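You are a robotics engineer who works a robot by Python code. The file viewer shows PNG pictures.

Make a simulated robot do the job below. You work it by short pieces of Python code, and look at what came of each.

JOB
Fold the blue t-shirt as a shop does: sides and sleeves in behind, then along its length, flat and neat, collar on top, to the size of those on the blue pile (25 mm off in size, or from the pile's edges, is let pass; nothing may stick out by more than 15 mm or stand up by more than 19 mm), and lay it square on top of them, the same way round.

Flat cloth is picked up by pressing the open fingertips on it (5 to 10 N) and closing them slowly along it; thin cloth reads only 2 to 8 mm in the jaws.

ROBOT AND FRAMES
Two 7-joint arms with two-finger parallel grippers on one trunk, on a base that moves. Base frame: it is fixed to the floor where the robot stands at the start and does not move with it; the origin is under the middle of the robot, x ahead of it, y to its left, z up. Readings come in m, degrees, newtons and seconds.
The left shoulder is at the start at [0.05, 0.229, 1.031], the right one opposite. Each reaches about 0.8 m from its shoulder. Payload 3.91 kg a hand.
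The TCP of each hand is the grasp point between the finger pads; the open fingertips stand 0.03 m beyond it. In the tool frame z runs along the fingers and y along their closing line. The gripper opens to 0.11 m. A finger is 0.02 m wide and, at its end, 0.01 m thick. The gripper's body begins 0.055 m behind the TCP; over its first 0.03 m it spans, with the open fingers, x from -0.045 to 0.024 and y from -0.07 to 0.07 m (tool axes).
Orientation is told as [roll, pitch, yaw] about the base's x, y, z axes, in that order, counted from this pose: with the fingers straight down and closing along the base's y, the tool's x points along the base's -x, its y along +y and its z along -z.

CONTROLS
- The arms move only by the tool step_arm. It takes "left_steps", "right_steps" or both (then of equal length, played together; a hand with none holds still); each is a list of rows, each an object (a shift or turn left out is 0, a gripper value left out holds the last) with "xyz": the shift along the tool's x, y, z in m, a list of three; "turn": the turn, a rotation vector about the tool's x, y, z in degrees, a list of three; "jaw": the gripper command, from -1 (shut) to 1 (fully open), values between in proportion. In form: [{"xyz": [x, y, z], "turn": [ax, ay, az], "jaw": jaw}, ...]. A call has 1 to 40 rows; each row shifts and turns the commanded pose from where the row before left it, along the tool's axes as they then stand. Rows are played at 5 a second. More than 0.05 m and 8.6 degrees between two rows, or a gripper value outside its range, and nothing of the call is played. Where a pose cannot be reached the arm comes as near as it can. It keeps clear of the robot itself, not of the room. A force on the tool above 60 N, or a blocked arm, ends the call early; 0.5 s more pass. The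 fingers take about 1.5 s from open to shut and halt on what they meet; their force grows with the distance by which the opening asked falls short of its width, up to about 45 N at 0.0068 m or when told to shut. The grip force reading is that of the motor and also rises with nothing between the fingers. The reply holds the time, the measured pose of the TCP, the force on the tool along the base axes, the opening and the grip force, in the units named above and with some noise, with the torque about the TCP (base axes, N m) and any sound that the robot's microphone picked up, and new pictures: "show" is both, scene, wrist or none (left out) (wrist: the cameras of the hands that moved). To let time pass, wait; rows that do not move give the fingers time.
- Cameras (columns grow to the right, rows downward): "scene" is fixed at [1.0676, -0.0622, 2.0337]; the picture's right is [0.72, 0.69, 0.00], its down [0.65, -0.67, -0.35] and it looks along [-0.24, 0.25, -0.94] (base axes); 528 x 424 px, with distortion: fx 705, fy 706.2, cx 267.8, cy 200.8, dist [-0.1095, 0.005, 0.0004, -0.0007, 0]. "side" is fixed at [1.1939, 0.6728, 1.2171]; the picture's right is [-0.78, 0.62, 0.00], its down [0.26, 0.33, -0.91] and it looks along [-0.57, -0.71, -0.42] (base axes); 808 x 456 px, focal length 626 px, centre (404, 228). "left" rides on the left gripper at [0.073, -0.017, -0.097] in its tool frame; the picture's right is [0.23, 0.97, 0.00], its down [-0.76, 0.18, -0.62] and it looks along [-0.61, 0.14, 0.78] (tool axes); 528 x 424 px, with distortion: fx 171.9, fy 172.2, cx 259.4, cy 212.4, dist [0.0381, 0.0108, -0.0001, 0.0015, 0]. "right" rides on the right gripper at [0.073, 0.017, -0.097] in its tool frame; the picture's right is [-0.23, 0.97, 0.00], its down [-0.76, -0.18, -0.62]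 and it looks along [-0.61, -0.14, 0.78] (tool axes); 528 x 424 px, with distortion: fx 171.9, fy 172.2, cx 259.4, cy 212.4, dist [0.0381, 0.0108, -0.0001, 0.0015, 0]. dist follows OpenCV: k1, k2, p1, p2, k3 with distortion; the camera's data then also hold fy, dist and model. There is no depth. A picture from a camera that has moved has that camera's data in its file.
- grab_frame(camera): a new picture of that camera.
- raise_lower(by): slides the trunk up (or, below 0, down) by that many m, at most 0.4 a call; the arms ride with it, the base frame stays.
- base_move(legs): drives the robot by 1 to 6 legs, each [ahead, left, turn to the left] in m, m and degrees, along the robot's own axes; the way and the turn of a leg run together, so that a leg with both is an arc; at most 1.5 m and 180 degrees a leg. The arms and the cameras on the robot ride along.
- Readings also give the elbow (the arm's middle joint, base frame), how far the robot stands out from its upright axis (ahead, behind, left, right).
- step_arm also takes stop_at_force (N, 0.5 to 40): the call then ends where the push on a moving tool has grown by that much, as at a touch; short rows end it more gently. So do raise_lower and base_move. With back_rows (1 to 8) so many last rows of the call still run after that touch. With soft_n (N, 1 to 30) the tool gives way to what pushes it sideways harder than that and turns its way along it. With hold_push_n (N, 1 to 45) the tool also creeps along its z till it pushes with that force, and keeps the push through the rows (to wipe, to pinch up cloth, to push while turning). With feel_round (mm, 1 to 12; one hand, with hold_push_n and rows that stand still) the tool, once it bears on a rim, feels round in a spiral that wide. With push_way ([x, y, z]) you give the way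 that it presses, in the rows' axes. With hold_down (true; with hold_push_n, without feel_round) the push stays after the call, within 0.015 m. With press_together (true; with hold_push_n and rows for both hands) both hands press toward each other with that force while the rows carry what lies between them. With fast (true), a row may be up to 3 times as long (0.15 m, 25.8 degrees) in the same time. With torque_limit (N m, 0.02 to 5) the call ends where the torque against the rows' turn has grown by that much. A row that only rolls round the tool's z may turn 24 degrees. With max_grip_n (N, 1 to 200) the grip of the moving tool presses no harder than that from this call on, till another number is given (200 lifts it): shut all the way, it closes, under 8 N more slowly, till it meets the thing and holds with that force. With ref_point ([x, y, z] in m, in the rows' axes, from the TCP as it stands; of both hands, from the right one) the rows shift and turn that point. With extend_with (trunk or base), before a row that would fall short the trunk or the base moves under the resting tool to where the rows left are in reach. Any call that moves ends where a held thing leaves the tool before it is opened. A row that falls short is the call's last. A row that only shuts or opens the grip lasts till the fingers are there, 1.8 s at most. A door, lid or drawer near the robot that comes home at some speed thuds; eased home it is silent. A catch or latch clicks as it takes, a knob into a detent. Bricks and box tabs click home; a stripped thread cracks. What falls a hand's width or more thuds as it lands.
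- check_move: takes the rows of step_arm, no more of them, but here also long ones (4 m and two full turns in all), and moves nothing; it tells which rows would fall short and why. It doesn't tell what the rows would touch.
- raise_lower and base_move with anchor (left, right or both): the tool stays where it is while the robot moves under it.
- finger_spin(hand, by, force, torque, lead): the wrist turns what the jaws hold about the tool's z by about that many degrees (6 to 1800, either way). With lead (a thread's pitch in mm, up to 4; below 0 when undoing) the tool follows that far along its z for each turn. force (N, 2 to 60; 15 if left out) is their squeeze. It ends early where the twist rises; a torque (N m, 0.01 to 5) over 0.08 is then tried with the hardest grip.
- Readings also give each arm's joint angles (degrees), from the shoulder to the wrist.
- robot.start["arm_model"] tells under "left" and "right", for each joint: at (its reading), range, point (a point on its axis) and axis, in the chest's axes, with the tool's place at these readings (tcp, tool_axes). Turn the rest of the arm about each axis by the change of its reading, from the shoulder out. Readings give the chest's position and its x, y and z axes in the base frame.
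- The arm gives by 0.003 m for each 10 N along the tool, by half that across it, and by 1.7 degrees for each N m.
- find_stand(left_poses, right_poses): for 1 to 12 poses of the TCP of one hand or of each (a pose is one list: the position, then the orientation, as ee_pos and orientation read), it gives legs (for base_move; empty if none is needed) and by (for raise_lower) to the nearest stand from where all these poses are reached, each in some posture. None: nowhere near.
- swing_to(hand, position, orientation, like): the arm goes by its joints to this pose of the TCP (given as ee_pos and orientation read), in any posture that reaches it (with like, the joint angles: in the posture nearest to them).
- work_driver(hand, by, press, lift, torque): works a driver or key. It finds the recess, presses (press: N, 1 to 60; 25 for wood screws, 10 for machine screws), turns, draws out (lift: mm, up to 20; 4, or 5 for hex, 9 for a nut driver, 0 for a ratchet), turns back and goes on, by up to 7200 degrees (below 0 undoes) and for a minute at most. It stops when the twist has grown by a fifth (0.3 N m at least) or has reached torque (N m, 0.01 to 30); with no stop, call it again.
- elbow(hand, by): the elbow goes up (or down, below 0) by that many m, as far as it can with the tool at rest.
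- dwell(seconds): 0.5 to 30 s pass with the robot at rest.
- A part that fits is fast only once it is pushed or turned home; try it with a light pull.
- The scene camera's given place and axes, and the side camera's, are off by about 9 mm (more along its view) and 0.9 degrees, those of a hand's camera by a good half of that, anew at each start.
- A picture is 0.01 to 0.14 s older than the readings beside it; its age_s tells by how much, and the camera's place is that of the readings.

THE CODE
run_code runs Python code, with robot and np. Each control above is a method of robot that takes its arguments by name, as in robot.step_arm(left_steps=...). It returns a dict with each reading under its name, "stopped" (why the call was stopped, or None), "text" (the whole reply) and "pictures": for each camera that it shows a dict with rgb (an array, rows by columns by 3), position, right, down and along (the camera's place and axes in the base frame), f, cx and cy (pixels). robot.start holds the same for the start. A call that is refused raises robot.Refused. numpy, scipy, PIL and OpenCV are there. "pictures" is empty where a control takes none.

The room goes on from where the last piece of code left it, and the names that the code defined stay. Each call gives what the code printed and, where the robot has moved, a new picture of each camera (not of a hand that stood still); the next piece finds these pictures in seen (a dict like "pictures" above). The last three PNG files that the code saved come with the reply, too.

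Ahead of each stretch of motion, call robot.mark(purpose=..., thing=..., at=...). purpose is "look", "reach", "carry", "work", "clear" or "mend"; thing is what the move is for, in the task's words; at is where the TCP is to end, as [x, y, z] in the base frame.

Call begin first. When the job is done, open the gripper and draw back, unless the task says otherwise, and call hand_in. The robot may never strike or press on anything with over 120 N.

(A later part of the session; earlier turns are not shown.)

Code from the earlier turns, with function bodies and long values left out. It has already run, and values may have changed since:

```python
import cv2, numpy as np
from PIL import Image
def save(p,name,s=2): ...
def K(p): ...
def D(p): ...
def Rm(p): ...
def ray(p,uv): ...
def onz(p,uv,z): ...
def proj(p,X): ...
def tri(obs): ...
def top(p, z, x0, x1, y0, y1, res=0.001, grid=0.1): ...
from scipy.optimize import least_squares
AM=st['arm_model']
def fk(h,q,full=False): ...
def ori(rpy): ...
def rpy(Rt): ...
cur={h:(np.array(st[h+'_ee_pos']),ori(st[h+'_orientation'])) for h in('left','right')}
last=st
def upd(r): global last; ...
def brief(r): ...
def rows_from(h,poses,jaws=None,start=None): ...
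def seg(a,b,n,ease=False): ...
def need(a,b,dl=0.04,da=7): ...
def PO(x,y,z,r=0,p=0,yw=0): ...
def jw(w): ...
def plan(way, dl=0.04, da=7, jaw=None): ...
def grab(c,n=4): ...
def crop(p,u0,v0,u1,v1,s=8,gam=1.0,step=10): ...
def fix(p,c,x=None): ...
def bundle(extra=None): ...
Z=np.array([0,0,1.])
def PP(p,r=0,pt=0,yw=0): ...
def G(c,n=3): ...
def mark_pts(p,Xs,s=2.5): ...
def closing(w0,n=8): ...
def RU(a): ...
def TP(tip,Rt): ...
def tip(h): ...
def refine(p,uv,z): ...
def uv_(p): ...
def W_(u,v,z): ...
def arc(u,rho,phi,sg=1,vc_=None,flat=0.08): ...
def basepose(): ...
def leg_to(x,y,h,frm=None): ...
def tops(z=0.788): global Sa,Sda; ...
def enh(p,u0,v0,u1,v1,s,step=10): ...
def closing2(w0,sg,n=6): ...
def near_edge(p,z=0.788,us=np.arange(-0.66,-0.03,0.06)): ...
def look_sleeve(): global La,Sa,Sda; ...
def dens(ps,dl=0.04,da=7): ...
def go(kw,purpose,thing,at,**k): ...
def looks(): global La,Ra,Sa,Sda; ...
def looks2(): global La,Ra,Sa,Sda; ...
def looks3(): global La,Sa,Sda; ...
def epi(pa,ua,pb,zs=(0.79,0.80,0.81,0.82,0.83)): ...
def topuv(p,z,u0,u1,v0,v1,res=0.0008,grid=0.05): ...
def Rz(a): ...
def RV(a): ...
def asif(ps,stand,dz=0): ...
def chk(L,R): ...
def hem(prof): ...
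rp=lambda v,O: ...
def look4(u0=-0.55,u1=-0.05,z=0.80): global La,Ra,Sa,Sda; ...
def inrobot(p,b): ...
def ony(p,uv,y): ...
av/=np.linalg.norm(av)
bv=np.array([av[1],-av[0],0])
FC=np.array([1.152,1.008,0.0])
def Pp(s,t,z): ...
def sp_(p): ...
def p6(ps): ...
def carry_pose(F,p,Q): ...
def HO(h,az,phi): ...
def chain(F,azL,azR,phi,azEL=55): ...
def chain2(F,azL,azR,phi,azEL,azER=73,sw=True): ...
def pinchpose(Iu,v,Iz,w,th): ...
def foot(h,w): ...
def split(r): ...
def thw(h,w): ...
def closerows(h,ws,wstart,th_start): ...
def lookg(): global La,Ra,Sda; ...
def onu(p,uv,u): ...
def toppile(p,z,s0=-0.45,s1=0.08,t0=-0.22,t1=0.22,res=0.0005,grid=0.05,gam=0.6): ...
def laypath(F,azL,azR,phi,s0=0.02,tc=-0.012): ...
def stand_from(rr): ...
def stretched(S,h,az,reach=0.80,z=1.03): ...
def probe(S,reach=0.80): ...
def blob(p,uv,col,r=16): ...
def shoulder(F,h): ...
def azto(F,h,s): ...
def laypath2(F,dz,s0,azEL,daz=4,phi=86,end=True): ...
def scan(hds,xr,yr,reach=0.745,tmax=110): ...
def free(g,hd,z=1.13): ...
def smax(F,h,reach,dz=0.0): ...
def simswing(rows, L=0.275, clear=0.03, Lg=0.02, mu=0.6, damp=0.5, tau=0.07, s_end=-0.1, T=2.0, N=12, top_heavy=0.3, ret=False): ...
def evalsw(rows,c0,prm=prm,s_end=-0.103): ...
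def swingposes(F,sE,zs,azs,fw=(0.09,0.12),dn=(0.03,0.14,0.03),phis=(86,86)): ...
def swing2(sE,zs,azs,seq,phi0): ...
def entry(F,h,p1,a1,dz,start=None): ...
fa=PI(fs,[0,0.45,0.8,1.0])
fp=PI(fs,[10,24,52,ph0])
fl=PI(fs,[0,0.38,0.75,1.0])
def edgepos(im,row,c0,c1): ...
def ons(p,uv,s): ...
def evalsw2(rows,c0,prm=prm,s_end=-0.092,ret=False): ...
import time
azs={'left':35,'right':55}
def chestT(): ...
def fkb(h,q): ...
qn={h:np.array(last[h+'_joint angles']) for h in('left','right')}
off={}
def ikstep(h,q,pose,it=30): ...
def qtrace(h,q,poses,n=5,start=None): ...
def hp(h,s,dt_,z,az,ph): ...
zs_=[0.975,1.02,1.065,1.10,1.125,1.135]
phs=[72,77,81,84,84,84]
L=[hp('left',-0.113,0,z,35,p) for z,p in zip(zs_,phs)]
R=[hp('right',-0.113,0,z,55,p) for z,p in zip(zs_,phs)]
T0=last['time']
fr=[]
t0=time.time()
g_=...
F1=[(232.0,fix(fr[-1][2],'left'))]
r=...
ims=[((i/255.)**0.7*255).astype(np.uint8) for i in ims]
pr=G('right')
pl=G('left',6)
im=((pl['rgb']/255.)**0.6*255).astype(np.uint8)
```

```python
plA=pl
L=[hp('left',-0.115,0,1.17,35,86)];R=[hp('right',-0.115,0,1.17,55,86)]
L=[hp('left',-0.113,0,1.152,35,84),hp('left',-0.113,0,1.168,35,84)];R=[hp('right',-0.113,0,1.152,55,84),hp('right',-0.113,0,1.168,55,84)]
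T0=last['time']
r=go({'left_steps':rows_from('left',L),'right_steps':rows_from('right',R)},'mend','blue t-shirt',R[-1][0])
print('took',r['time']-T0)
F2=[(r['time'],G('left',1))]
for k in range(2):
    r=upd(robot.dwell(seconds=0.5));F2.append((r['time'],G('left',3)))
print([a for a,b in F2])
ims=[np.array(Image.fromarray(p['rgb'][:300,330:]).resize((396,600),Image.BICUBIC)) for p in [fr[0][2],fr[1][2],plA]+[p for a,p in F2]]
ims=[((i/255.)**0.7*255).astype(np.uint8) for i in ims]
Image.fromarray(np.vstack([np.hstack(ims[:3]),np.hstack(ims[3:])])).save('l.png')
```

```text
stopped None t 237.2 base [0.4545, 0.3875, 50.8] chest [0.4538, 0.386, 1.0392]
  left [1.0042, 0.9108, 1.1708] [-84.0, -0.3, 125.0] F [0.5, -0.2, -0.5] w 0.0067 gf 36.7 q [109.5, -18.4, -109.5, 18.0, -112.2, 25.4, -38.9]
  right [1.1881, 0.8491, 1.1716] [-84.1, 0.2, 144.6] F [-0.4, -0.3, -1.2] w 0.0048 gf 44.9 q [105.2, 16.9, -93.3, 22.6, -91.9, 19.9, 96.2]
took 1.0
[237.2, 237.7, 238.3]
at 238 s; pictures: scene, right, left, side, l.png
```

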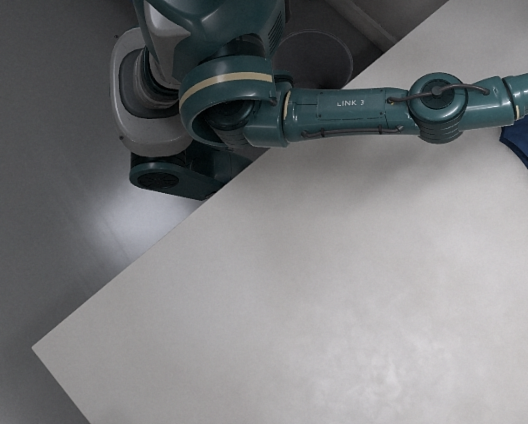

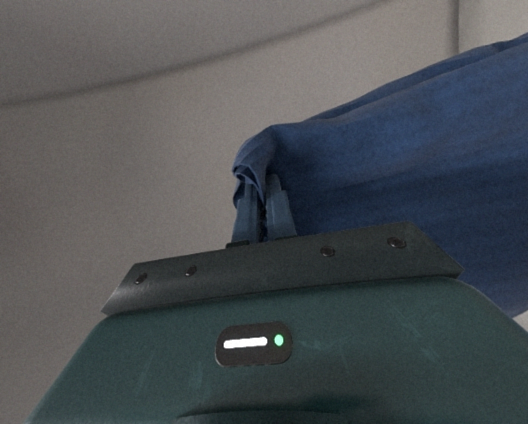

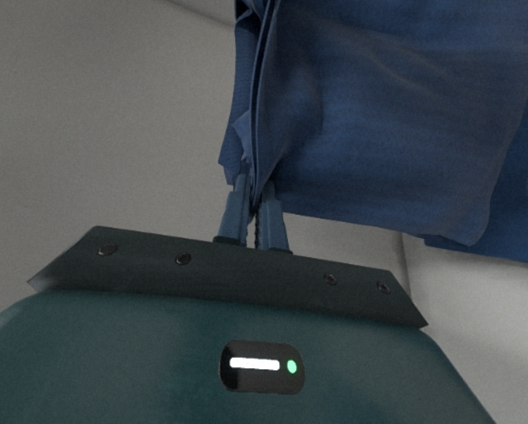

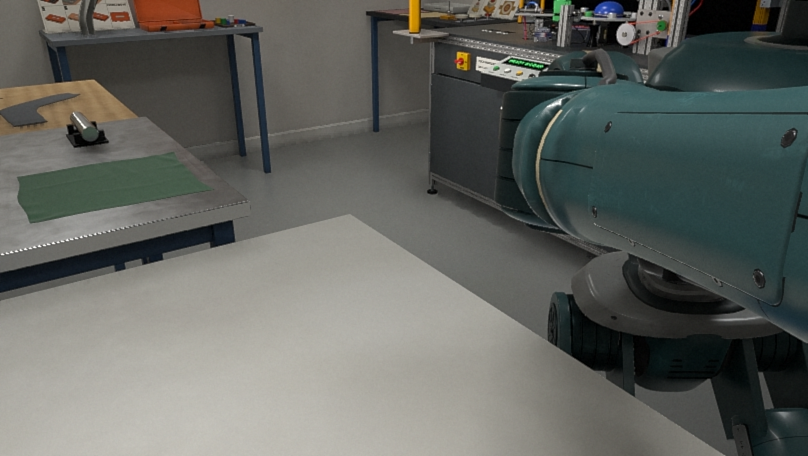

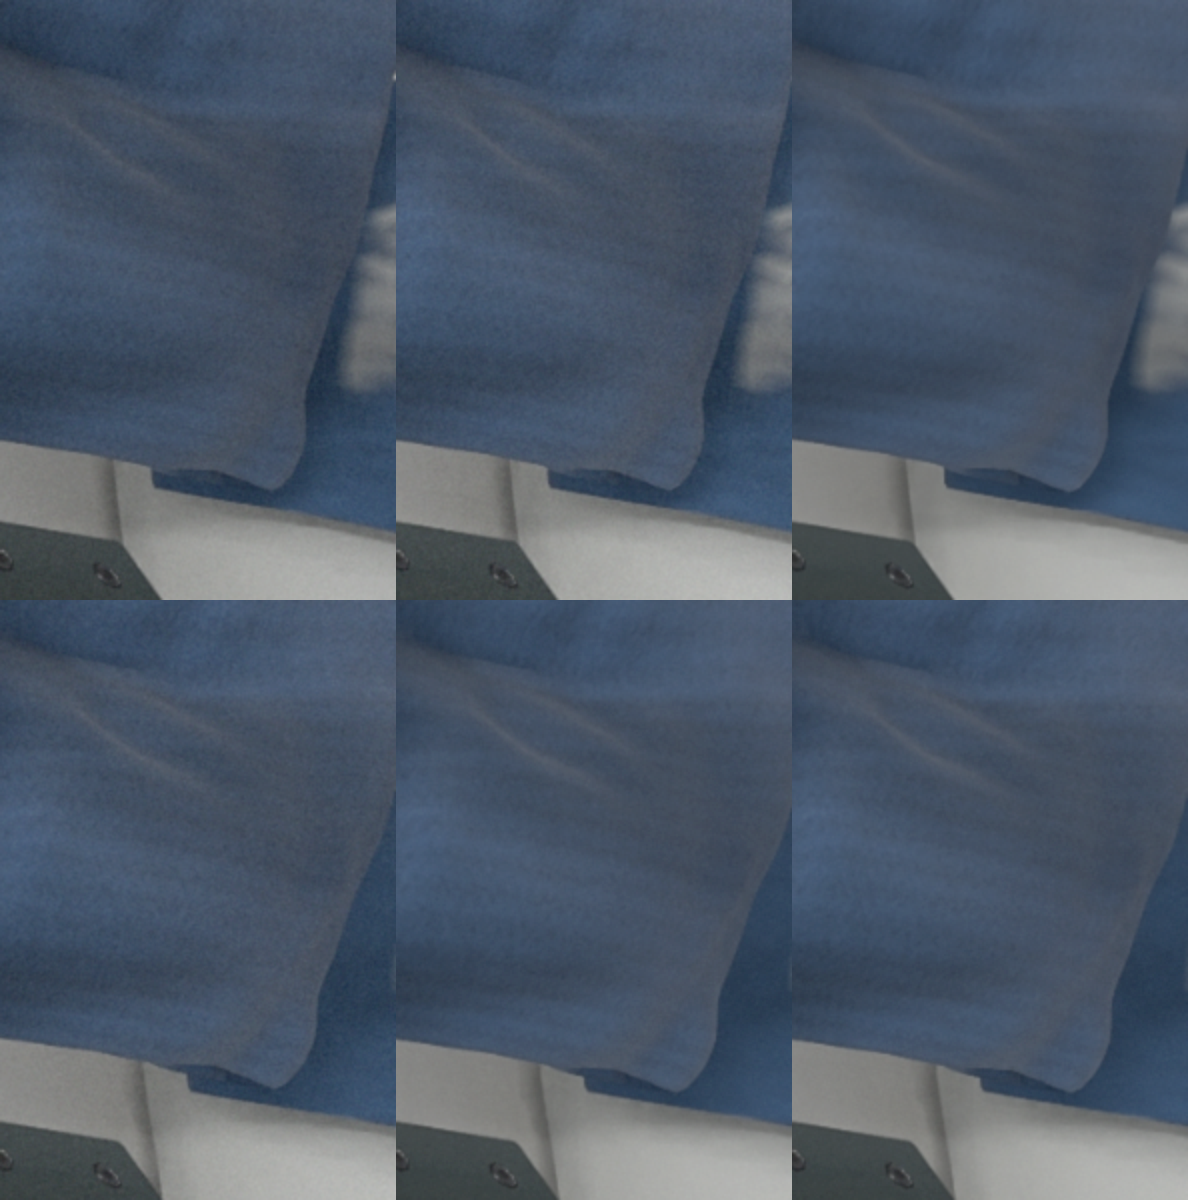

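```python
plB=F2[-1][1]
robot.mark(purpose='mend',thing='blue t-shirt',at=[float(v) for v in cur['right'][0]+Z*0.04])
r=upd(robot.raise_lower(by=0.04));brief(r)
F3=[(r['time'],G('left',1))]
r=upd(robot.dwell(seconds=1.0));plC=G('left',4);prC=G('right',4);print(r['time'])
ims=[np.array(Image.fromarray(p['rgb'][:300,370:]).resize((474,900),Image.BICUBIC)) for p in [plA,plB,plC]]
ims=[((i/255.)**0.6*255).astype(np.uint8) for i in ims]
Image.fromarray(np.hstack(ims)).save('l.png')
Image.fromarray(((prC['rgb']/255.)**0.6*255).astype(np.uint8)).resize((1056,848),Image.BICUBIC).save('r.png')
```

```text
stopped None t 239.4 base [0.4545, 0.3875, 50.8] chest [0.454, 0.3865, 1.0791]
  left [1.0045, 0.9105, 1.2097] [-84.0, -0.3, 125.0] F [1.1, -0.2, -0.5] w 0.0067 gf 36.9 q [109.5, -18.4, -109.7, 18.1, -112.3, 25.5, -38.6]
  right [1.1881, 0.8496, 1.2096] [-84.0, 0.2, 144.6] F [-0.3, -0.3, -1.2] w 0.0048 gf 44.7 q [105.6, 16.7, -96.0, 22.4, -89.2, 19.3, 96.0]
240.5
at 240 s; pictures: scene, right, left, side, l.png, r.png
```

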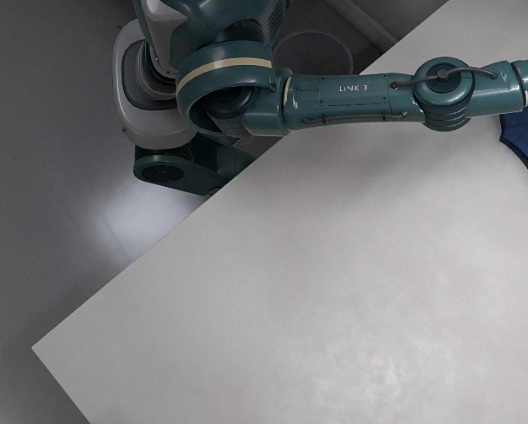

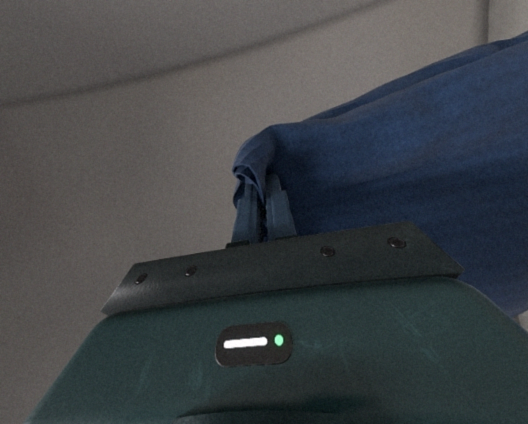

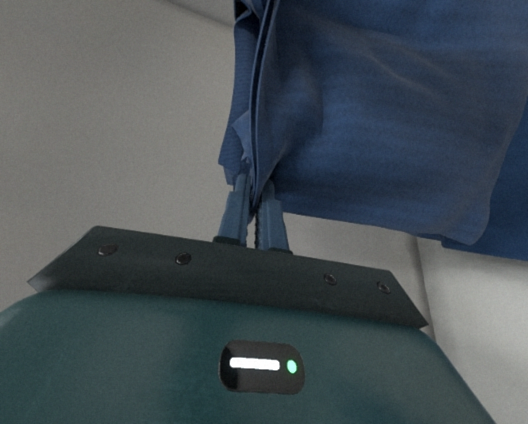

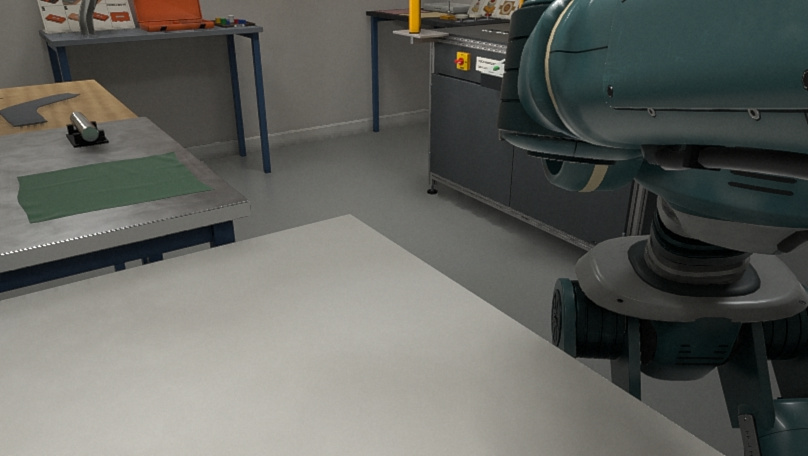

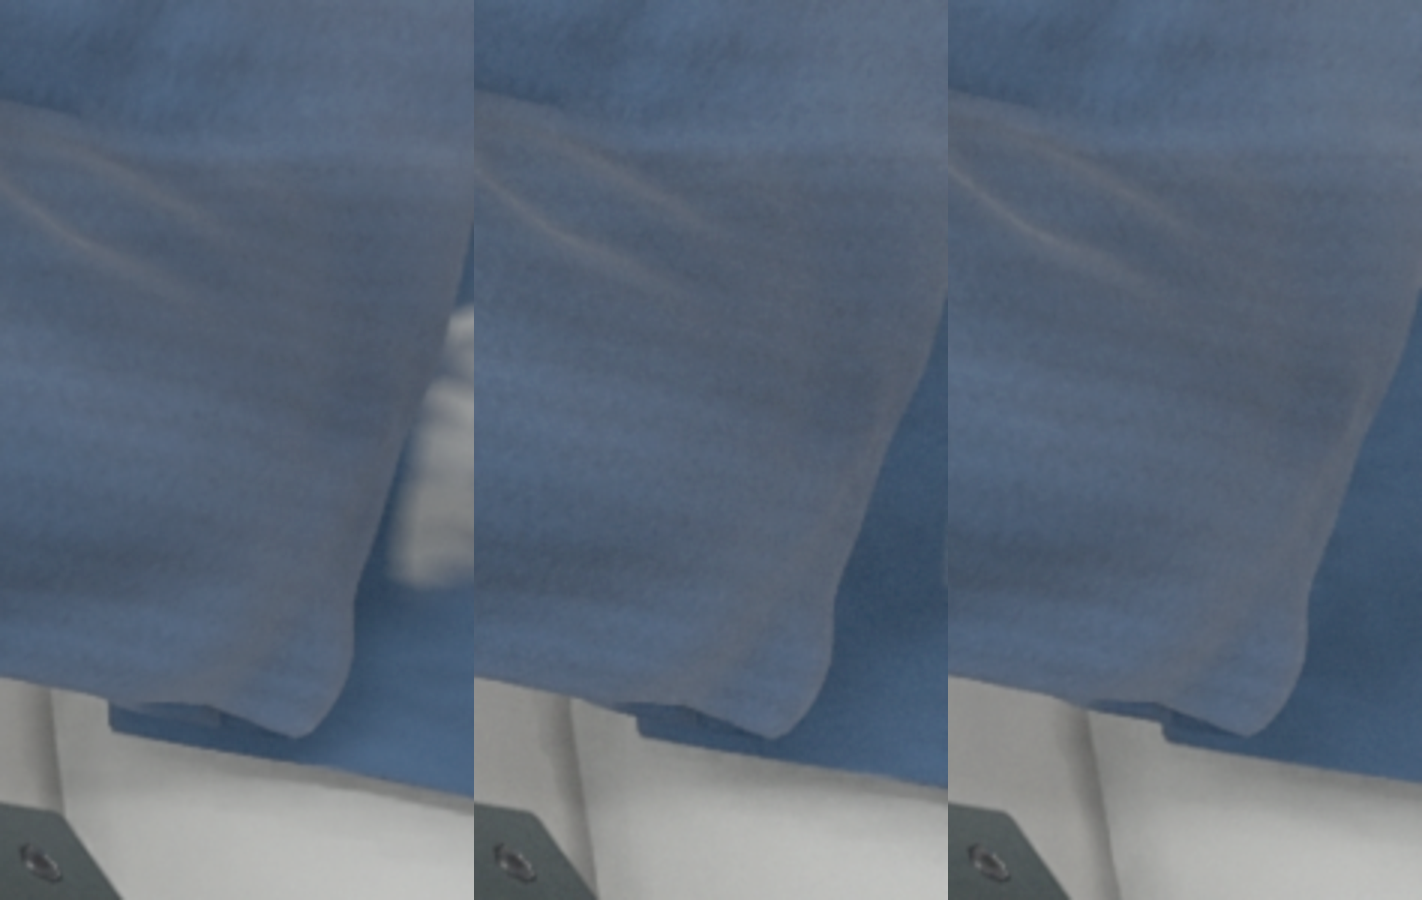

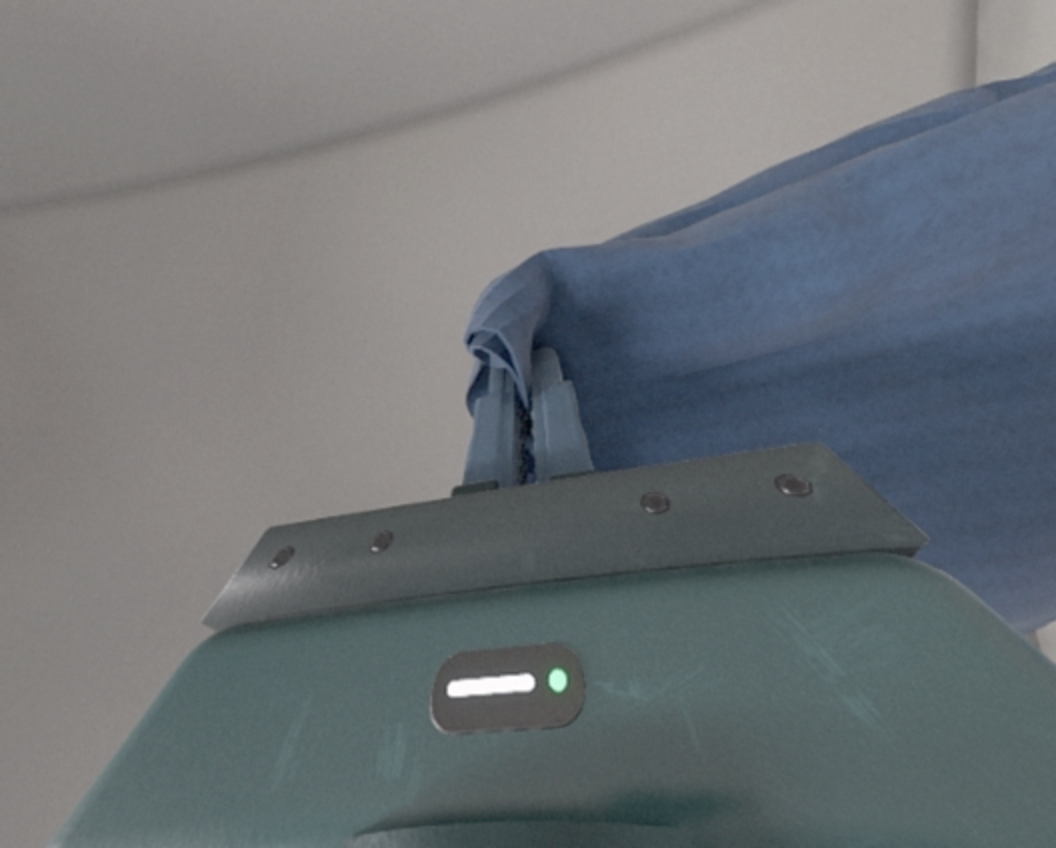

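```python
qn={h:np.array(last[h+'_joint angles']) for h in('left','right')}
for h in qn:
    P,T=fkb(h,qn[h]);off[h]=cur[h][0]-P
def stroke(f,z,D=0.16,DT=0.075,sE=-0.113,ph0=84):
    # f=0 forward end, f=1 back end
    return {'left':hp('left',sE-D*f,DT*f,z,35-10*f,ph0-8*f),'right':hp('right',sE-D*f,DT*f,z,55-4*f,ph0-10*f)}
def seqposes(fs,zs,**k):
    S=[stroke(f,z,**k) for f,z in zip(fs,zs)];return [a['left'] for a in S],[a['right'] for a in S]
L,R=seqposes([0.45,1,0.45,0],[1.195,1.18,1.18,1.18])
for h,P in(('left',L),('right',R)):
    Q,e=qtrace(h,qn[h],P,n=2,start=cur[h]);print(h,round(e,4),np.abs(np.diff(Q,axis=0)).max(1).round(1),Q.min(0).round(),Q.max(0).round())
print(chk(L,R))
```

```text
left 0.0 [19.3  6.5  6.6 12.4] [ 110.  -19. -115.   18. -122.   25.  -39.] [ 119.  -15. -109.   44. -112.   37.  -19.]
right 0.0 [29.3 16.1 14.7 24.4] [ 105.   17. -108.   23. -108.   16.   96.] [119.  52. -96.  68. -89.  31. 125.]
every row is in reach
at 240 s; pictures: scene, side
```

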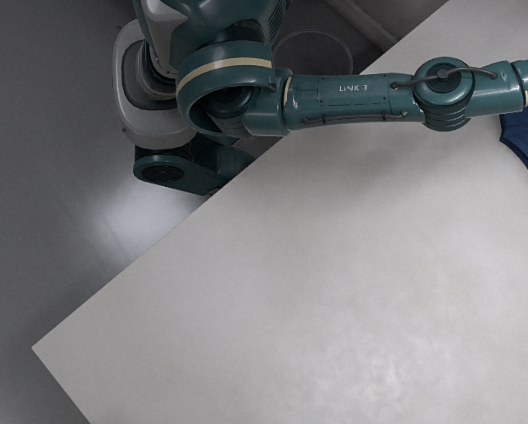

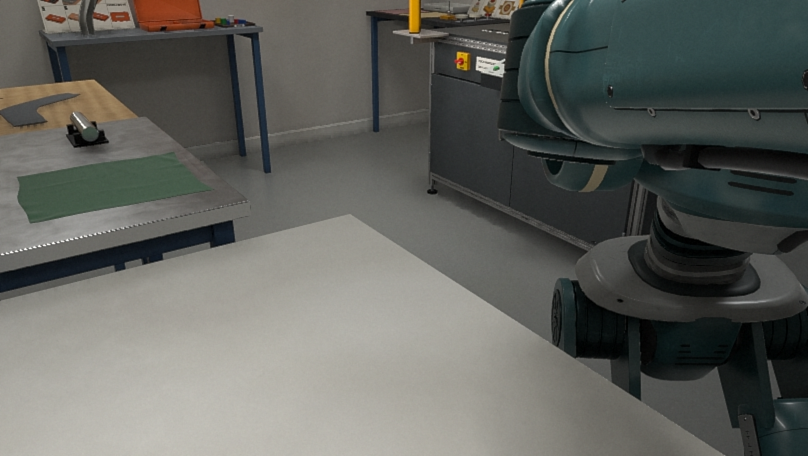

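```python
L,R=seqposes([0.42,1,0.42,0],[1.195,1.18,1.18,1.18])
kw={'left_steps':rows_from('left',L),'right_steps':rows_from('right',R)}
T0=last['time']
robot.mark(purpose='mend',thing='blue t-shirt',at=[float(v) for v in R[-1][0]])
r=robot.step_arm(**kw,fast=True,show='wrist')
film=[r['pictures']['left']];filmR=r['pictures']['right'];ws=[time.time()]
for k in range(26):
    time.sleep(0.04);film.append(robot.grab_frame(camera='left')['pictures']['left']);ws.append(time.time())
r2=robot.dwell(seconds=0.5)
upd(r);brief(r);upd(r2)
print('took',r['time']-T0,'after',r2['time']-r['time'],[p['age_s'] for p in film],np.diff(ws).round(2))
ims=[((p['rgb'][:280,248:]/255.)**0.6*255).astype(np.uint8) for p in film]+[np.zeros((280,280,3),np.uint8)]
Image.fromarray(np.vstack([np.hstack(ims[i*7:i*7+7]) for i in range(4)])).save('l.png')
```

```text
stopped None t 242.9 base [0.4545, 0.3875, 50.8] chest [0.4537, 0.3863, 1.0795]
  left [1.0028, 0.9102, 1.1846] [-83.9, 0.4, 124.9] F [0.7, -0.3, -0.4] w 0.0066 gf 36.8 q [109.8, -14.4, -114.2, 28.0, -122.3, 25.5, -22.5]
  right [1.1878, 0.8486, 1.1836] [-83.9, -0.2, 145.1] F [-0.7, 0.0, -1.2] w 0.0048 gf 44.7 q [104.0, 20.5, -97.8, 29.6, -97.8, 16.8, 106.8]
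took 2.4000000000000057 after 1.9000000000000057 [0.032, 0.036, 0.019, 0.036, 0.02, 0.036, 0.02, 0.047, 0.03, 0.047, 0.031, 0.048, 0.031, 0.025, 0.042, 0.025, 0.042, 0.026, 0.019, 0.036, 0.02, 0.026, 0.043, 0.037, 0.03, 0.024, 0.018] [1.38 1.15 1.17 1.18 1.16 1.35 1.29 1.17 1.28 1.38 1.43 1.36 1.39 1.31 1.35 1.28 1.29 1.36 1.16 1.33 1.02 1.15 1.22 1.22 1.21 1.02]
at 245 s; pictures: scene, right, left, side, l.png
```

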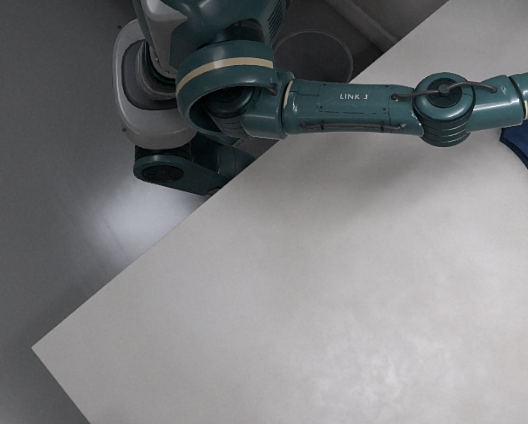

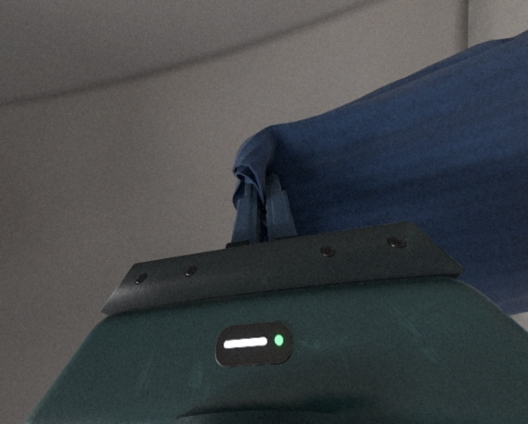

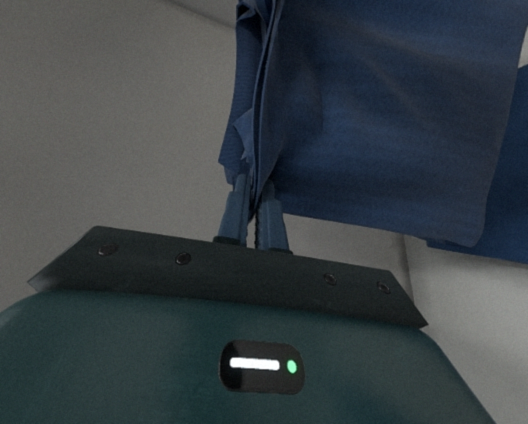

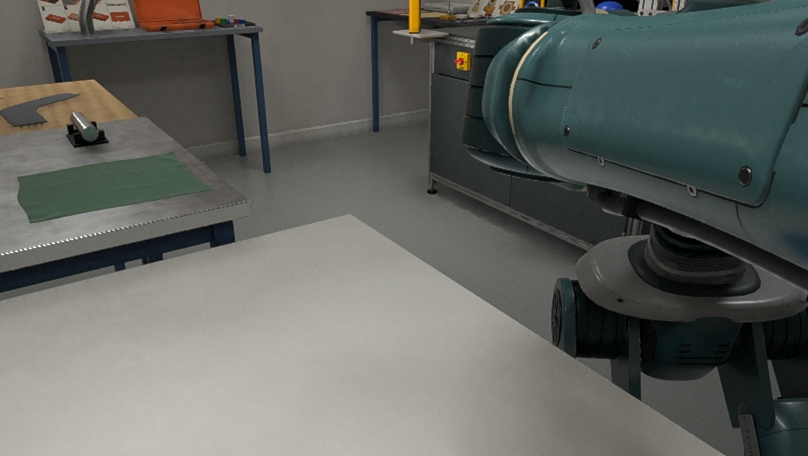

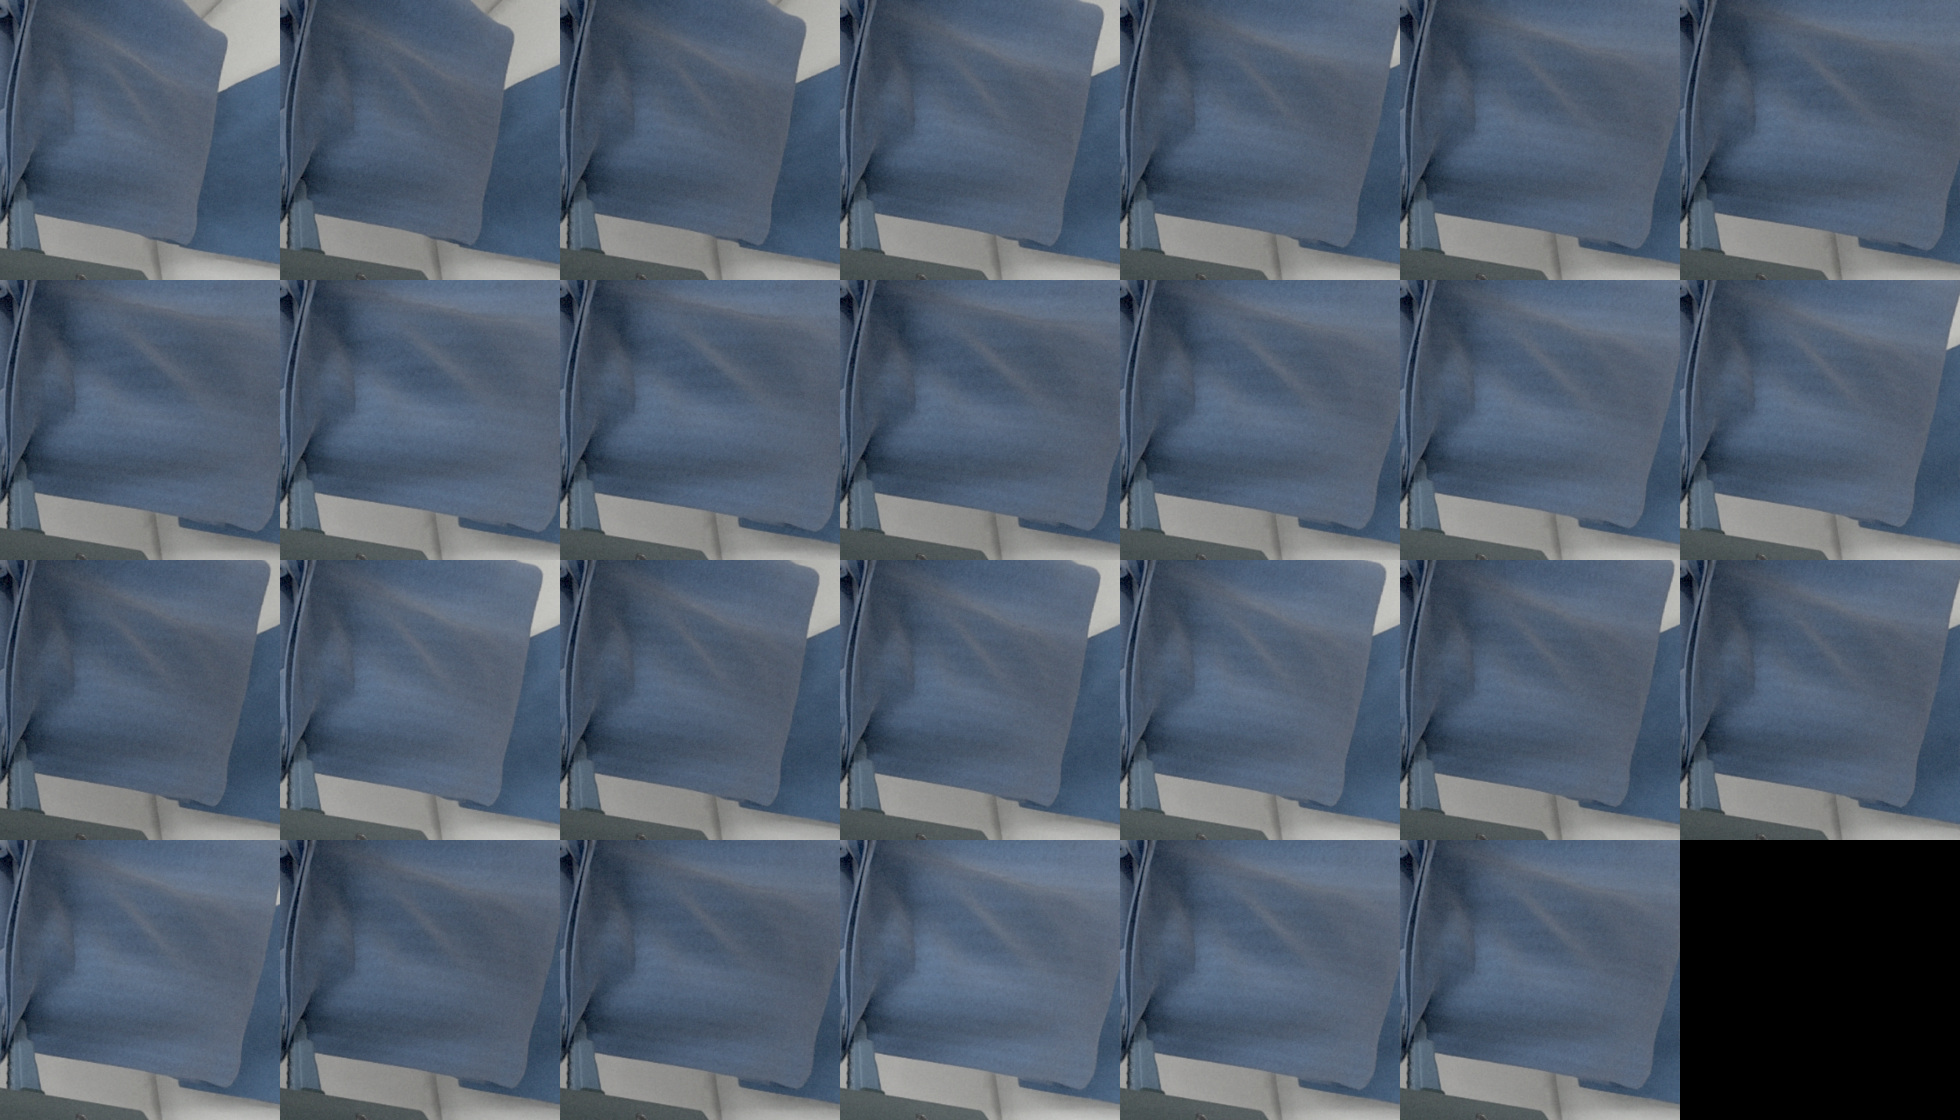

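```python
FF=[fix(dict(p),'left') for p in film]
def corners(p):
    im=p['rgb'].astype(float);out=[]
    g=cv2.GaussianBlur(im,(0,0),1.0)
    for row in(215,150):
        a=g[row-3:row+4,400:527].mean(0);sig=a[:,2]/(a[:,0]+3)
        d=np.gradient(cv2.GaussianBlur(sig[None],(0,0),1.5)[0]);d[:20]=0;i=np.argmax(d);out.append(400+i)
    return out
E=np.array([corners(p) for p in FF]);print(E.T, corners(plC))
ims=[np.array(Image.fromarray(p['rgb'][:270,378:]).resize((600,1080),Image.BICUBIC)) for p in [FF[0],FF[2],FF[16]]]
Image.fromarray(((np.hstack(ims)/255.)**0.6*255).astype(np.uint8)).save('l.png')
print(sp_(FF[0]['position']))
```

```text
[[445 450 459 471 485 501 514 524 499 523 515 505 494 483 475 471 469 469 473 478 484 490 496 502 505 505 501]
 [458 463 472 485 500 516 431 428 470 428 463 522 510 497 489 484 482 482 486 492 499 505 512 518 521 521 517]] [np.int64(490), np.int64(507)]
[-0.2543 -0.1153  1.2096]
at 245 s; pictures: l.png
```

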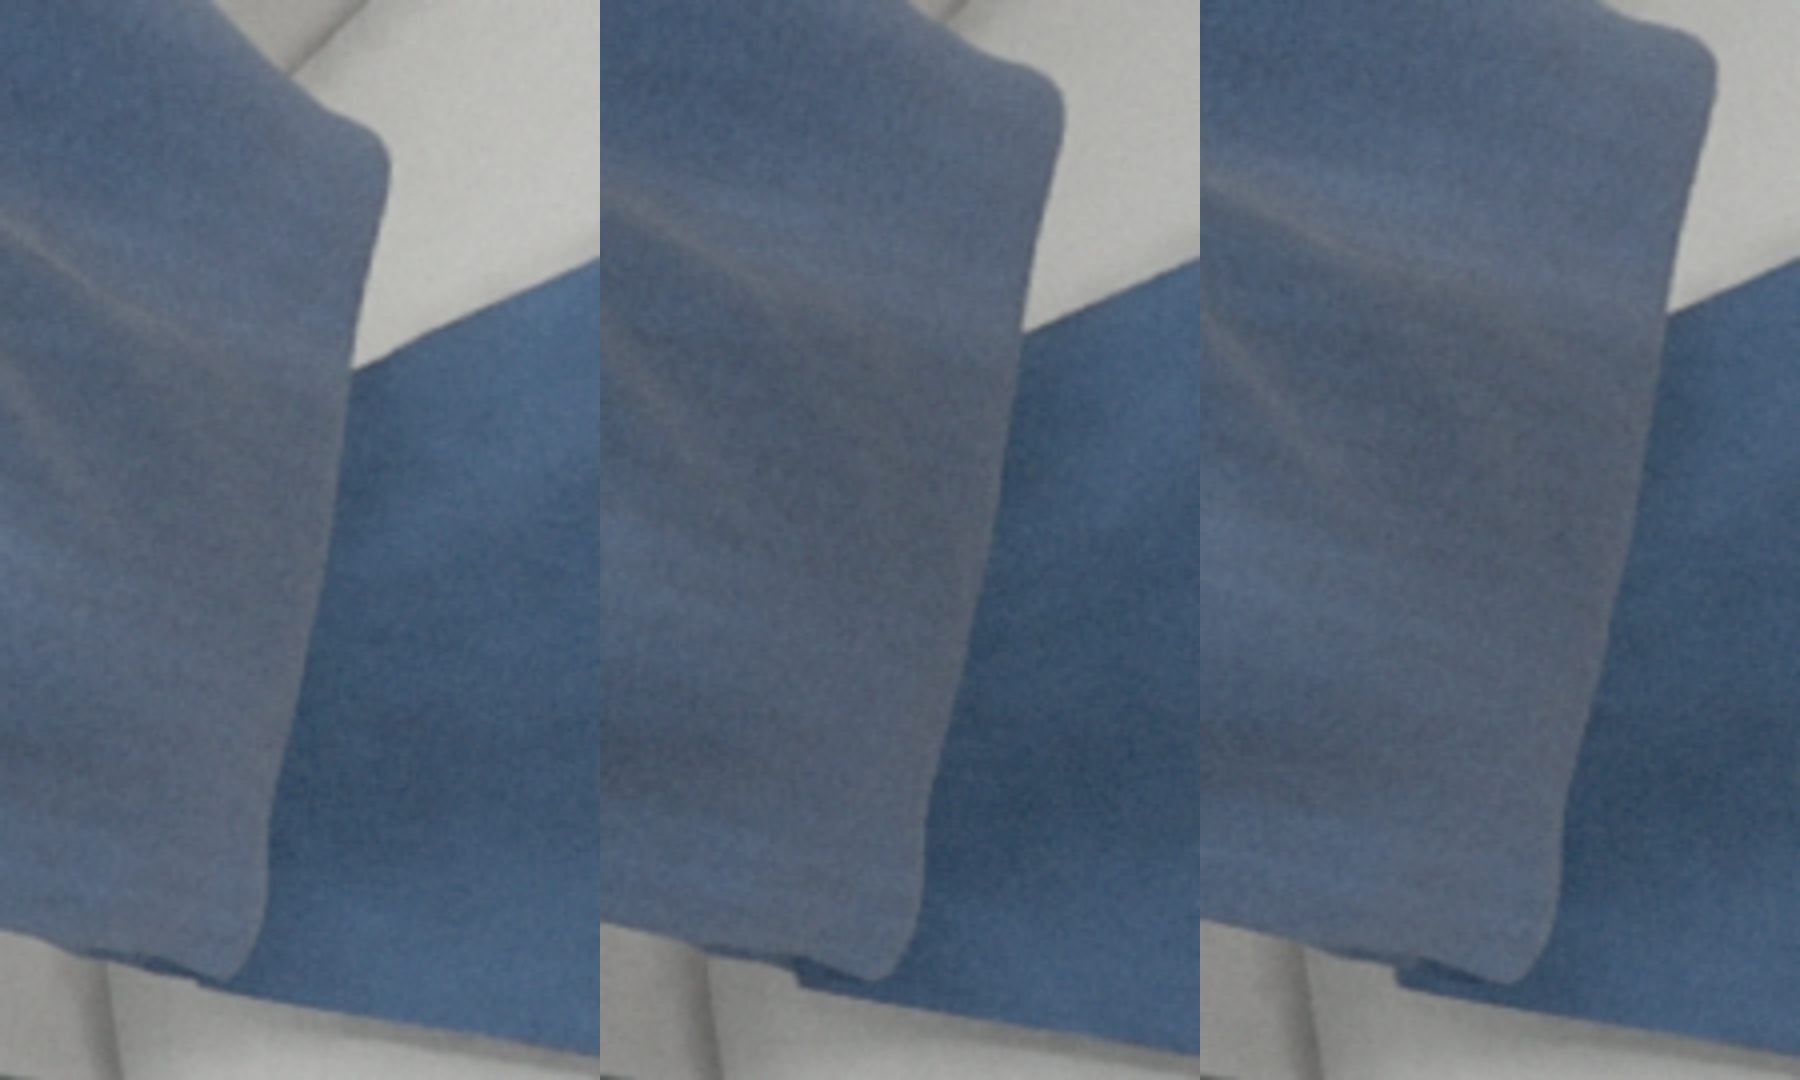

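```python
obs={0:((436,245),(475,36)),2:((448,245),(494,24)),16:((458,245),(507,13))}
for k,(n_,f_) in obs.items():
    p=FF[k];print('frame',k)
    o_,d=ray(p,f_)
    for tt in(0.12,0.135,0.15):
        P=o_+d*(tt-(o_-FC)@bv)/(d@bv);print('  far t',tt,sp_(P),'len',np.hypot(sp_(P)[0]+0.095,P[2]-1.18).round(3))
    o_,d=ray(p,n_)
    for Ln in(0.27,0.29,0.31):
        ls=np.linspace(0.2,0.6,400);Ps=o_+ls[:,None]*d;S_=(Ps-FC)@av;dd=np.hypot(S_+0.095,Ps[:,2]-1.18);i=np.argmin(np.abs(dd-Ln));print('  near L',Ln,sp_(Ps[i]))
# rest
o_,d=ray(plC,(471,245))
for Ln in(0.27,0.29,0.31):
    ls=np.linspace(0.2,0.6,400);Ps=o_+ls[:,None]*d;S_=(Ps-FC)@av;dd=np.hypot(S_+0.095,Ps[:,2]-1.207);i=np.argmin(np.abs(dd-Ln));print('rest near L',Ln,sp_(Ps[i]))
y=E[0].astype(float);ok=np.ones(27,bool);ok[7:10]=False
tt=np.arange(27)*0.0545-np.array([p['age_s'] for p in film])
fit=least_squares(lambda x:(x[0]-x[1]*np.exp(-x[2]*tt)*np.cos(x[3]*(tt-x[4]))-y)[ok],[490,45,0.9,7,0]);print(fit.x,np.abs(fit.fun).max())
```

```text
frame 0
  far t 0.12 [-0.0831  0.12    0.9372] len 0.243
  far t 0.135 [-0.0721  0.135   0.9198] len 0.261
  far t 0.15 [-0.0612  0.15    0.9025] len 0.28
  near L 0.27 [-0.067  -0.1315  0.9116]
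  near L 0.29 [-0.0552 -0.1325  0.8929]
  near L 0.31 [-0.0435 -0.1335  0.8743]
frame 2
  far t 0.12 [-0.0945  0.12    0.9356] len 0.244
  far t 0.135 [-0.0843  0.135   0.9181] len 0.262
  far t 0.15 [-0.0741  0.15    0.9006] len 0.28
  near L 0.27 [-0.078  -0.1289  0.9106]
  near L 0.29 [-0.0668 -0.1298  0.8916]
  near L 0.31 [-0.0556 -0.1306  0.8726]
frame 16
  far t 0.12 [-0.1033  0.12    0.9384] len 0.242
  far t 0.135 [-0.0936  0.135   0.9211] len 0.259
  far t 0.15 [-0.084   0.15    0.9038] len 0.276
  near L 0.27 [-0.0867 -0.1267  0.9102]
  near L 0.29 [-0.0759 -0.1274  0.891 ]
  near L 0.31 [-0.0651 -0.1282  0.8718]
rest near L 0.27 [-0.0941 -0.1256  0.9372]
rest near L 0.29 [-0.0832 -0.1264  0.9169]
rest near L 0.31 [-0.0727 -0.1272  0.8975]
Traceback (most recent call last):
  File "code150", line 16, in <module>
    fit=least_squares(lambda x:(x[0]-x[1]*np.exp(-x[2]*tt)*np.cos(x[3]*(tt-x[4]))-y)[ok],[490,45,0.9,7,0]);print(fit.x,np.abs(fit.fun).max())
  File "code150", line 16, in <lambda>
    fit=least_squares(lambda x:(x[0]-x[1]*np.exp(-x[2]*tt)*np.cos(x[3]*(tt-x[4]))-y)[ok],[490,45,0.9,7,0]);print(fit.x,np.abs(fit.fun).max())
                                ~~~~~~~~~~~~~~~~~~~~~~~~~~~~~~~~~~~~~~~~~~~~~~~~~^~
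ValueError: operands could not be broadcast together with shapes (27,) (2,)
at 245 s; pictures: none, as the robot has not moved
```

```python
qn={h:np.array(last[h+'_joint angles']) for h in('left','right')}
for h in qn:
    P,T=fkb(h,qn[h]);off[h]=cur[h][0]-P
CH,CA=chestT()
def rod(a,th):
    K_=np.array([[0,-a[2],a[1]],[a[2],0,-a[0]],[-a[1],a[0],0]]);return np.eye(3)+np.sin(th)*K_+(1-np.cos(th))*K_@K_
MD={h:(np.array(AM[h]['point']),np.array(AM[h]['axis'])/np.linalg.norm(AM[h]['axis'],axis=1)[:,None],np.array(AM[h]['at']),np.array(AM[h]['tcp']),np.array(AM[h]['tool_axes']).T,np.array(AM[h]['range'])) for h in qn}
def fkj(h,q):
    pt,ax,at,tcp,ta,_=MD[h];Rr=CA.copy();t=CH.copy();ps=[];as_=[]
    for i in range(7):
        ps.append(Rr@pt[i]+t);as_.append(Rr@ax[i]);Ri=rod(ax[i],np.radians(q[i]-at[i]));t=t+Rr@(pt[i]-Ri@pt[i]);Rr=Rr@Ri
    P=Rr@tcp+t;as_=np.array(as_);J=np.vstack([np.cross(as_,P-np.array(ps)).T,0.3*as_.T])*np.pi/180
    return P,Rr@ta,J
def ikstep(h,q,pose,it=25):
    q=np.array(q,float);lo,hi=MD[h][5].T
    for k in range(it):
        P,T,J=fkj(h,q);E_=pose[1]@T.T;e=np.r_[pose[0]-off[h]-P,0.15*np.array([E_[2,1]-E_[1,2],E_[0,2]-E_[2,0],E_[1,0]-E_[0,1]])]
        if np.linalg.norm(e)<2e-6:break
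        fr_=np.ones(7,bool)
        for rep in range(3):
            dq=np.zeros(7);Jf=J[:,fr_];dq[fr_]=Jf.T@np.linalg.solve(Jf@Jf.T+1e-10*np.eye(6),e)
            bad=((q+dq<lo+2)&(dq<0))|((q+dq>hi-2)&(dq>0))
            if not bad.any():break
            fr_&=~bad
        m=np.abs(dq).max()+1e-12;q+=dq*min(1,4/m)
    return q,np.linalg.norm(e)
def posef(x,f,h,sE,zE,phE=84):
    D_,DT,DZ,al,pl_,ar,pr_=x;a,p=(al,pl_) if h=='left' else (ar,pr_)
    return hp(h,sE-D_*f,DT*f,zE+DZ*f,azs[h]+a*f,phE+p*f)
def ticks(x,sE,zE,q0,fs=(0.25,0.5,0.75,1.0)):
    out=[];err=0
    for h in('left','right'):
        q=q0[h];Q=[q]
        for f in fs: q,e=ikstep(h,q,posef(x,f,h,sE,zE));Q.append(q);err=max(err,e)
        out.append(np.diff(Q,axis=0))
    return np.array(out),err
from scipy.optimize import minimize
res={}
for sE in(-0.113,-0.125):
  zE=1.16;q0={h:ikstep(h,qn[h],hp(h,sE,0,zE,azs[h],84))[0] for h in qn};print(sE,q0)
  for vb,vw in((4.3,4.3),(4.3,7.5),(4.3,12),(5.6,5.6)):
    lim=np.array([vb]*4+[vw]*3);sc=np.array([.1,.1,.1,30,30,30,30])
    def con(u):
        d,e=ticks(u*sc,sE,zE,q0);return np.r_[(1-d/lim).ravel(),(1+d/lim).ravel()]
    s_=minimize(lambda u:-u[0],np.array([0.05,0.03,0,0,-5,0,-5])/sc,constraints={'type':'ineq','fun':con},bounds=[(0,3),(-1,2),(0,0.3),(-.7,.5),(-1.3,0),(-.9,.5),(-1.3,0)],method='SLSQP',options={'maxiter':25,'eps':2e-3,'ftol':1e-3})
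    res[sE,vb,vw]=s_.x*sc;print(sE,vb,vw,(s_.x*sc).round(3),con(s_.x).min().round(3))
```

```text
-0.113 {'left': array([ 108.8932093 ,  -13.49077575, -116.46143834,   31.42295893, -128.84065134,   25.72232862,  -14.43885762]), 'right': array([ 103.24708769,   21.95376908, -101.18040323,   32.94435094, -104.63153588,   14.4681334 ,  116.39439843])}
-0.113 4.3 4.3 [ 0.076  0.058  0.03  -5.933 -0.    -1.914 -9.522] -0.0
-0.113 4.3 7.5 [  0.108   0.103   0.    -12.858  -0.    -12.092 -21.834] -2.221
-0.113 4.3 12 [  0.099   0.138   0.     14.093 -30.537  -1.897 -37.944] -10.556
-0.113 5.6 5.6 [  0.108   0.121   0.     -6.175   0.    -10.936 -15.778] -0.257
-0.125 {'left': array([ 110.75621913,  -11.79441193, -116.78724331,   37.50169843, -132.91472938,   28.40370769,   -8.6375592 ]), 'right': array([ 104.69706727,   26.12754963, -102.81981453,   40.63357998, -115.6765394 ,   15.35436958,  128.95402387])}
-0.125 4.3 4.3 [  0.093   0.08    0.015 -11.498  -0.     -6.679 -11.327] -0.0
-0.125 4.3 7.5 [  0.264   0.133   0.03   15.     -0.715 -27.    -39.   ] -2.321
-0.125 4.3 12 [  0.111   0.148   0.03  -21.     -0.    -27.    -24.266] -7.372
-0.125 5.6 5.6 [  0.119   0.099   0.001 -18.38   -0.001  -7.688 -16.094] 0.001
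at 245 s; pictures: none, as the robot has not moved
```

```python
ok=np.ones(27,bool);ok[7:10]=False
tt=np.arange(27)*0.0545-np.array([p['age_s'] for p in film])
def sfrom(p,uv,Ln=0.275):
    o_,d=ray(p,uv);ls=np.linspace(0.2,0.6,1600);Ps=o_+ls[:,None]*d;S_=(Ps-FC)@av;dd=np.hypot(S_+0.095,Ps[:,2]-1.18);return S_[np.argmin(np.abs(dd-Ln))]
ys=np.array([sfrom(p,(u,215)) for p,u in zip(FF,E[:,0])]);print(ys.round(3))
fit=least_squares(lambda x:(x[0]+x[1]*np.exp(-x[2]*tt)*np.cos(x[3]*(tt-x[4]))-ys)[ok],[-0.1,0.04,0.9,7,0]);print(fit.x,np.abs(fit.fun).max())
import shutil;print(shutil.which('gcc'),shutil.which('cc'))
try:
    import numba;print('numba')
except Exception as e: print('no numba')
def sim2(W,ts,L,Lg,mu,damp,tau,T,N=10,dt=0.001,xoff=0.016,zp=0.822,hist=False):
    # W: (B,n,2) tip waypoints (s,z); ts: (n,) or (B,n)
    B=len(W);L,Lg,mu,damp,tau,xoff,zp=[np.broadcast_to(np.array(v,float),(B,)) for v in(L,Lg,mu,damp,tau,xoff,zp)]
    l=(L/N)[None,:];g=9.81;nt=int(T/dt);tg=np.arange(0,T+0.011,0.01);ts=np.broadcast_to(ts,W.shape[:2])
    C=np.stack([[np.interp(tg,ts[b],W[b,:,j]) for j in(0,1)] for b in range(B)]).transpose(2,1,0)
    C[:,0]+=xoff;C[:,1]-=zp
    hand=C[0].copy();f1=hand.copy();X=np.zeros((2,N+1,B));X[0]=hand[0];X[1]=hand[1]-l*np.arange(N+1)[:,None]
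    m=1+0.3*np.linspace(1,-1,N+1);m[-1]*=0.8;w=1/m;w[0]=0;w=w[:,None];Vv=np.zeros_like(X);kb=g*Lg**3/l[0]**4;H=[]
    for k in range(nt):
        i=k*dt/0.01;i0=int(i);cmd=C[i0]+(C[i0+1]-C[i0])*(i-i0)
        f1+=(cmd-f1)*(dt/tau);hand+=(f1-hand)*(dt/tau)
        Y=X+0.02*Vv;d2=Y[:,2:]-2*Y[:,1:-1]+Y[:,:-2];d2*=kb*dt
        Vv*=1-damp*dt;Vv[:,2:]-=d2;Vv[:,1:-1]+=2*d2;Vv[:,:-2]-=d2;Vv[1]-=g*dt
        Y=X+Vv*dt;Y[:,0]=hand
        for it in range(3):
            for o_ in(0,1):
                a=Y[:,o_:-1:2];b_=Y[:,o_+1::2];wa=w[o_:-1:2];wb=w[o_+1::2];d=b_-a;dist=np.sqrt(d[0]**2+d[1]**2);c=d*((1-l/dist)/(wa+wb));a+=c*wa;b_-=c*wb
        pen=np.clip(-np.clip(Y[0]*1.5,0,0.03)-Y[1],0,None);Y[1]+=pen;Y[0]-=np.clip(Y[0]-X[0],-mu*pen,mu*pen)
        Vv=(Y-X)/dt;X=Y
        if hist and k%20==0:H.append(X.copy())
    return (X,np.array(H)) if hist else X
W=np.array([[-0.113,1.207],[-0.18,1.195],[-0.273,1.18],[-0.18,1.18],[-0.113,1.18]])
durs=[(0.7,0.4,0.4,0.6),(0.6,0.4,0.3,0.5),(0.8,0.3,0.3,0.6),(0.7,0.3,0.3,0.6),(0.5,0.5,0.5,0.5),(0.4,0.6,0.6,0.4),(0.2,0.2,0.2,0.2),(0.4,0.2,0.2,0.3)]
ts=np.array([np.r_[0,np.cumsum(d)] for d in durs]);t0=time.time()
X,H=sim2(np.repeat(W[None],len(durs),0),ts,0.275,0.02,0.6,1.8,0.12,3.9,hist=True);print(time.time()-t0)
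th=np.arange(len(H))*0.02
for b,d in enumerate(durs):
    y=H[:,0,-1,b]+0.097;pk=[(round(th[i],2),round(y[i],3)) for i in range(1,len(y)-1) if y[i]>y[i-1] and y[i]>y[i+1] and y[i]>0.005];print(d,pk)
```

```text
[-0.069 -0.074 -0.081 -0.091 -0.101 -0.112 -0.12  -0.125 -0.111 -0.125 -0.121 -0.115 -0.108 -0.1   -0.094 -0.091 -0.09  -0.09  -0.093 -0.097 -0.101
 -0.105 -0.109 -0.113 -0.115 -0.115 -0.112]
[-0.10402285  0.0330321   0.90607584  7.01998746 -0.02303657] 0.0020798523656695017
None None
no numba
0.6720004081726074
(0.7, 0.4, 0.4, 0.6) [(np.float64(2.84), np.float64(0.017)), (np.float64(3.7), np.float64(0.008))]
(0.6, 0.4, 0.3, 0.5) [(np.float64(1.94), np.float64(0.019)), (np.float64(2.78), np.float64(0.013)), (np.float64(3.66), np.float64(0.006))]
(0.8, 0.3, 0.3, 0.6) [(np.float64(2.04), np.float64(0.021)), (np.float64(2.88), np.float64(0.018)), (np.float64(3.74), np.float64(0.008))]
(0.7, 0.3, 0.3, 0.6) [(np.float64(1.94), np.float64(0.019)), (np.float64(2.78), np.float64(0.017)), (np.float64(3.64), np.float64(0.008))]
(0.5, 0.5, 0.5, 0.5) [(np.float64(2.7), np.float64(0.007))]
(0.4, 0.6, 0.6, 0.4) [(np.float64(2.5), np.float64(0.011))]
(0.2, 0.2, 0.2, 0.2) [(np.float64(1.28), np.float64(0.095)), (np.float64(2.18), np.float64(0.045)), (np.float64(3.04), np.float64(0.021))]
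(0.4, 0.2, 0.2, 0.3) [(np.float64(1.52), np.float64(0.07)), (np.float64(2.4), np.float64(0.036)), (np.float64(3.26), np.float64(0.017))]
at 245 s; pictures: none, as the robot has not moved
```

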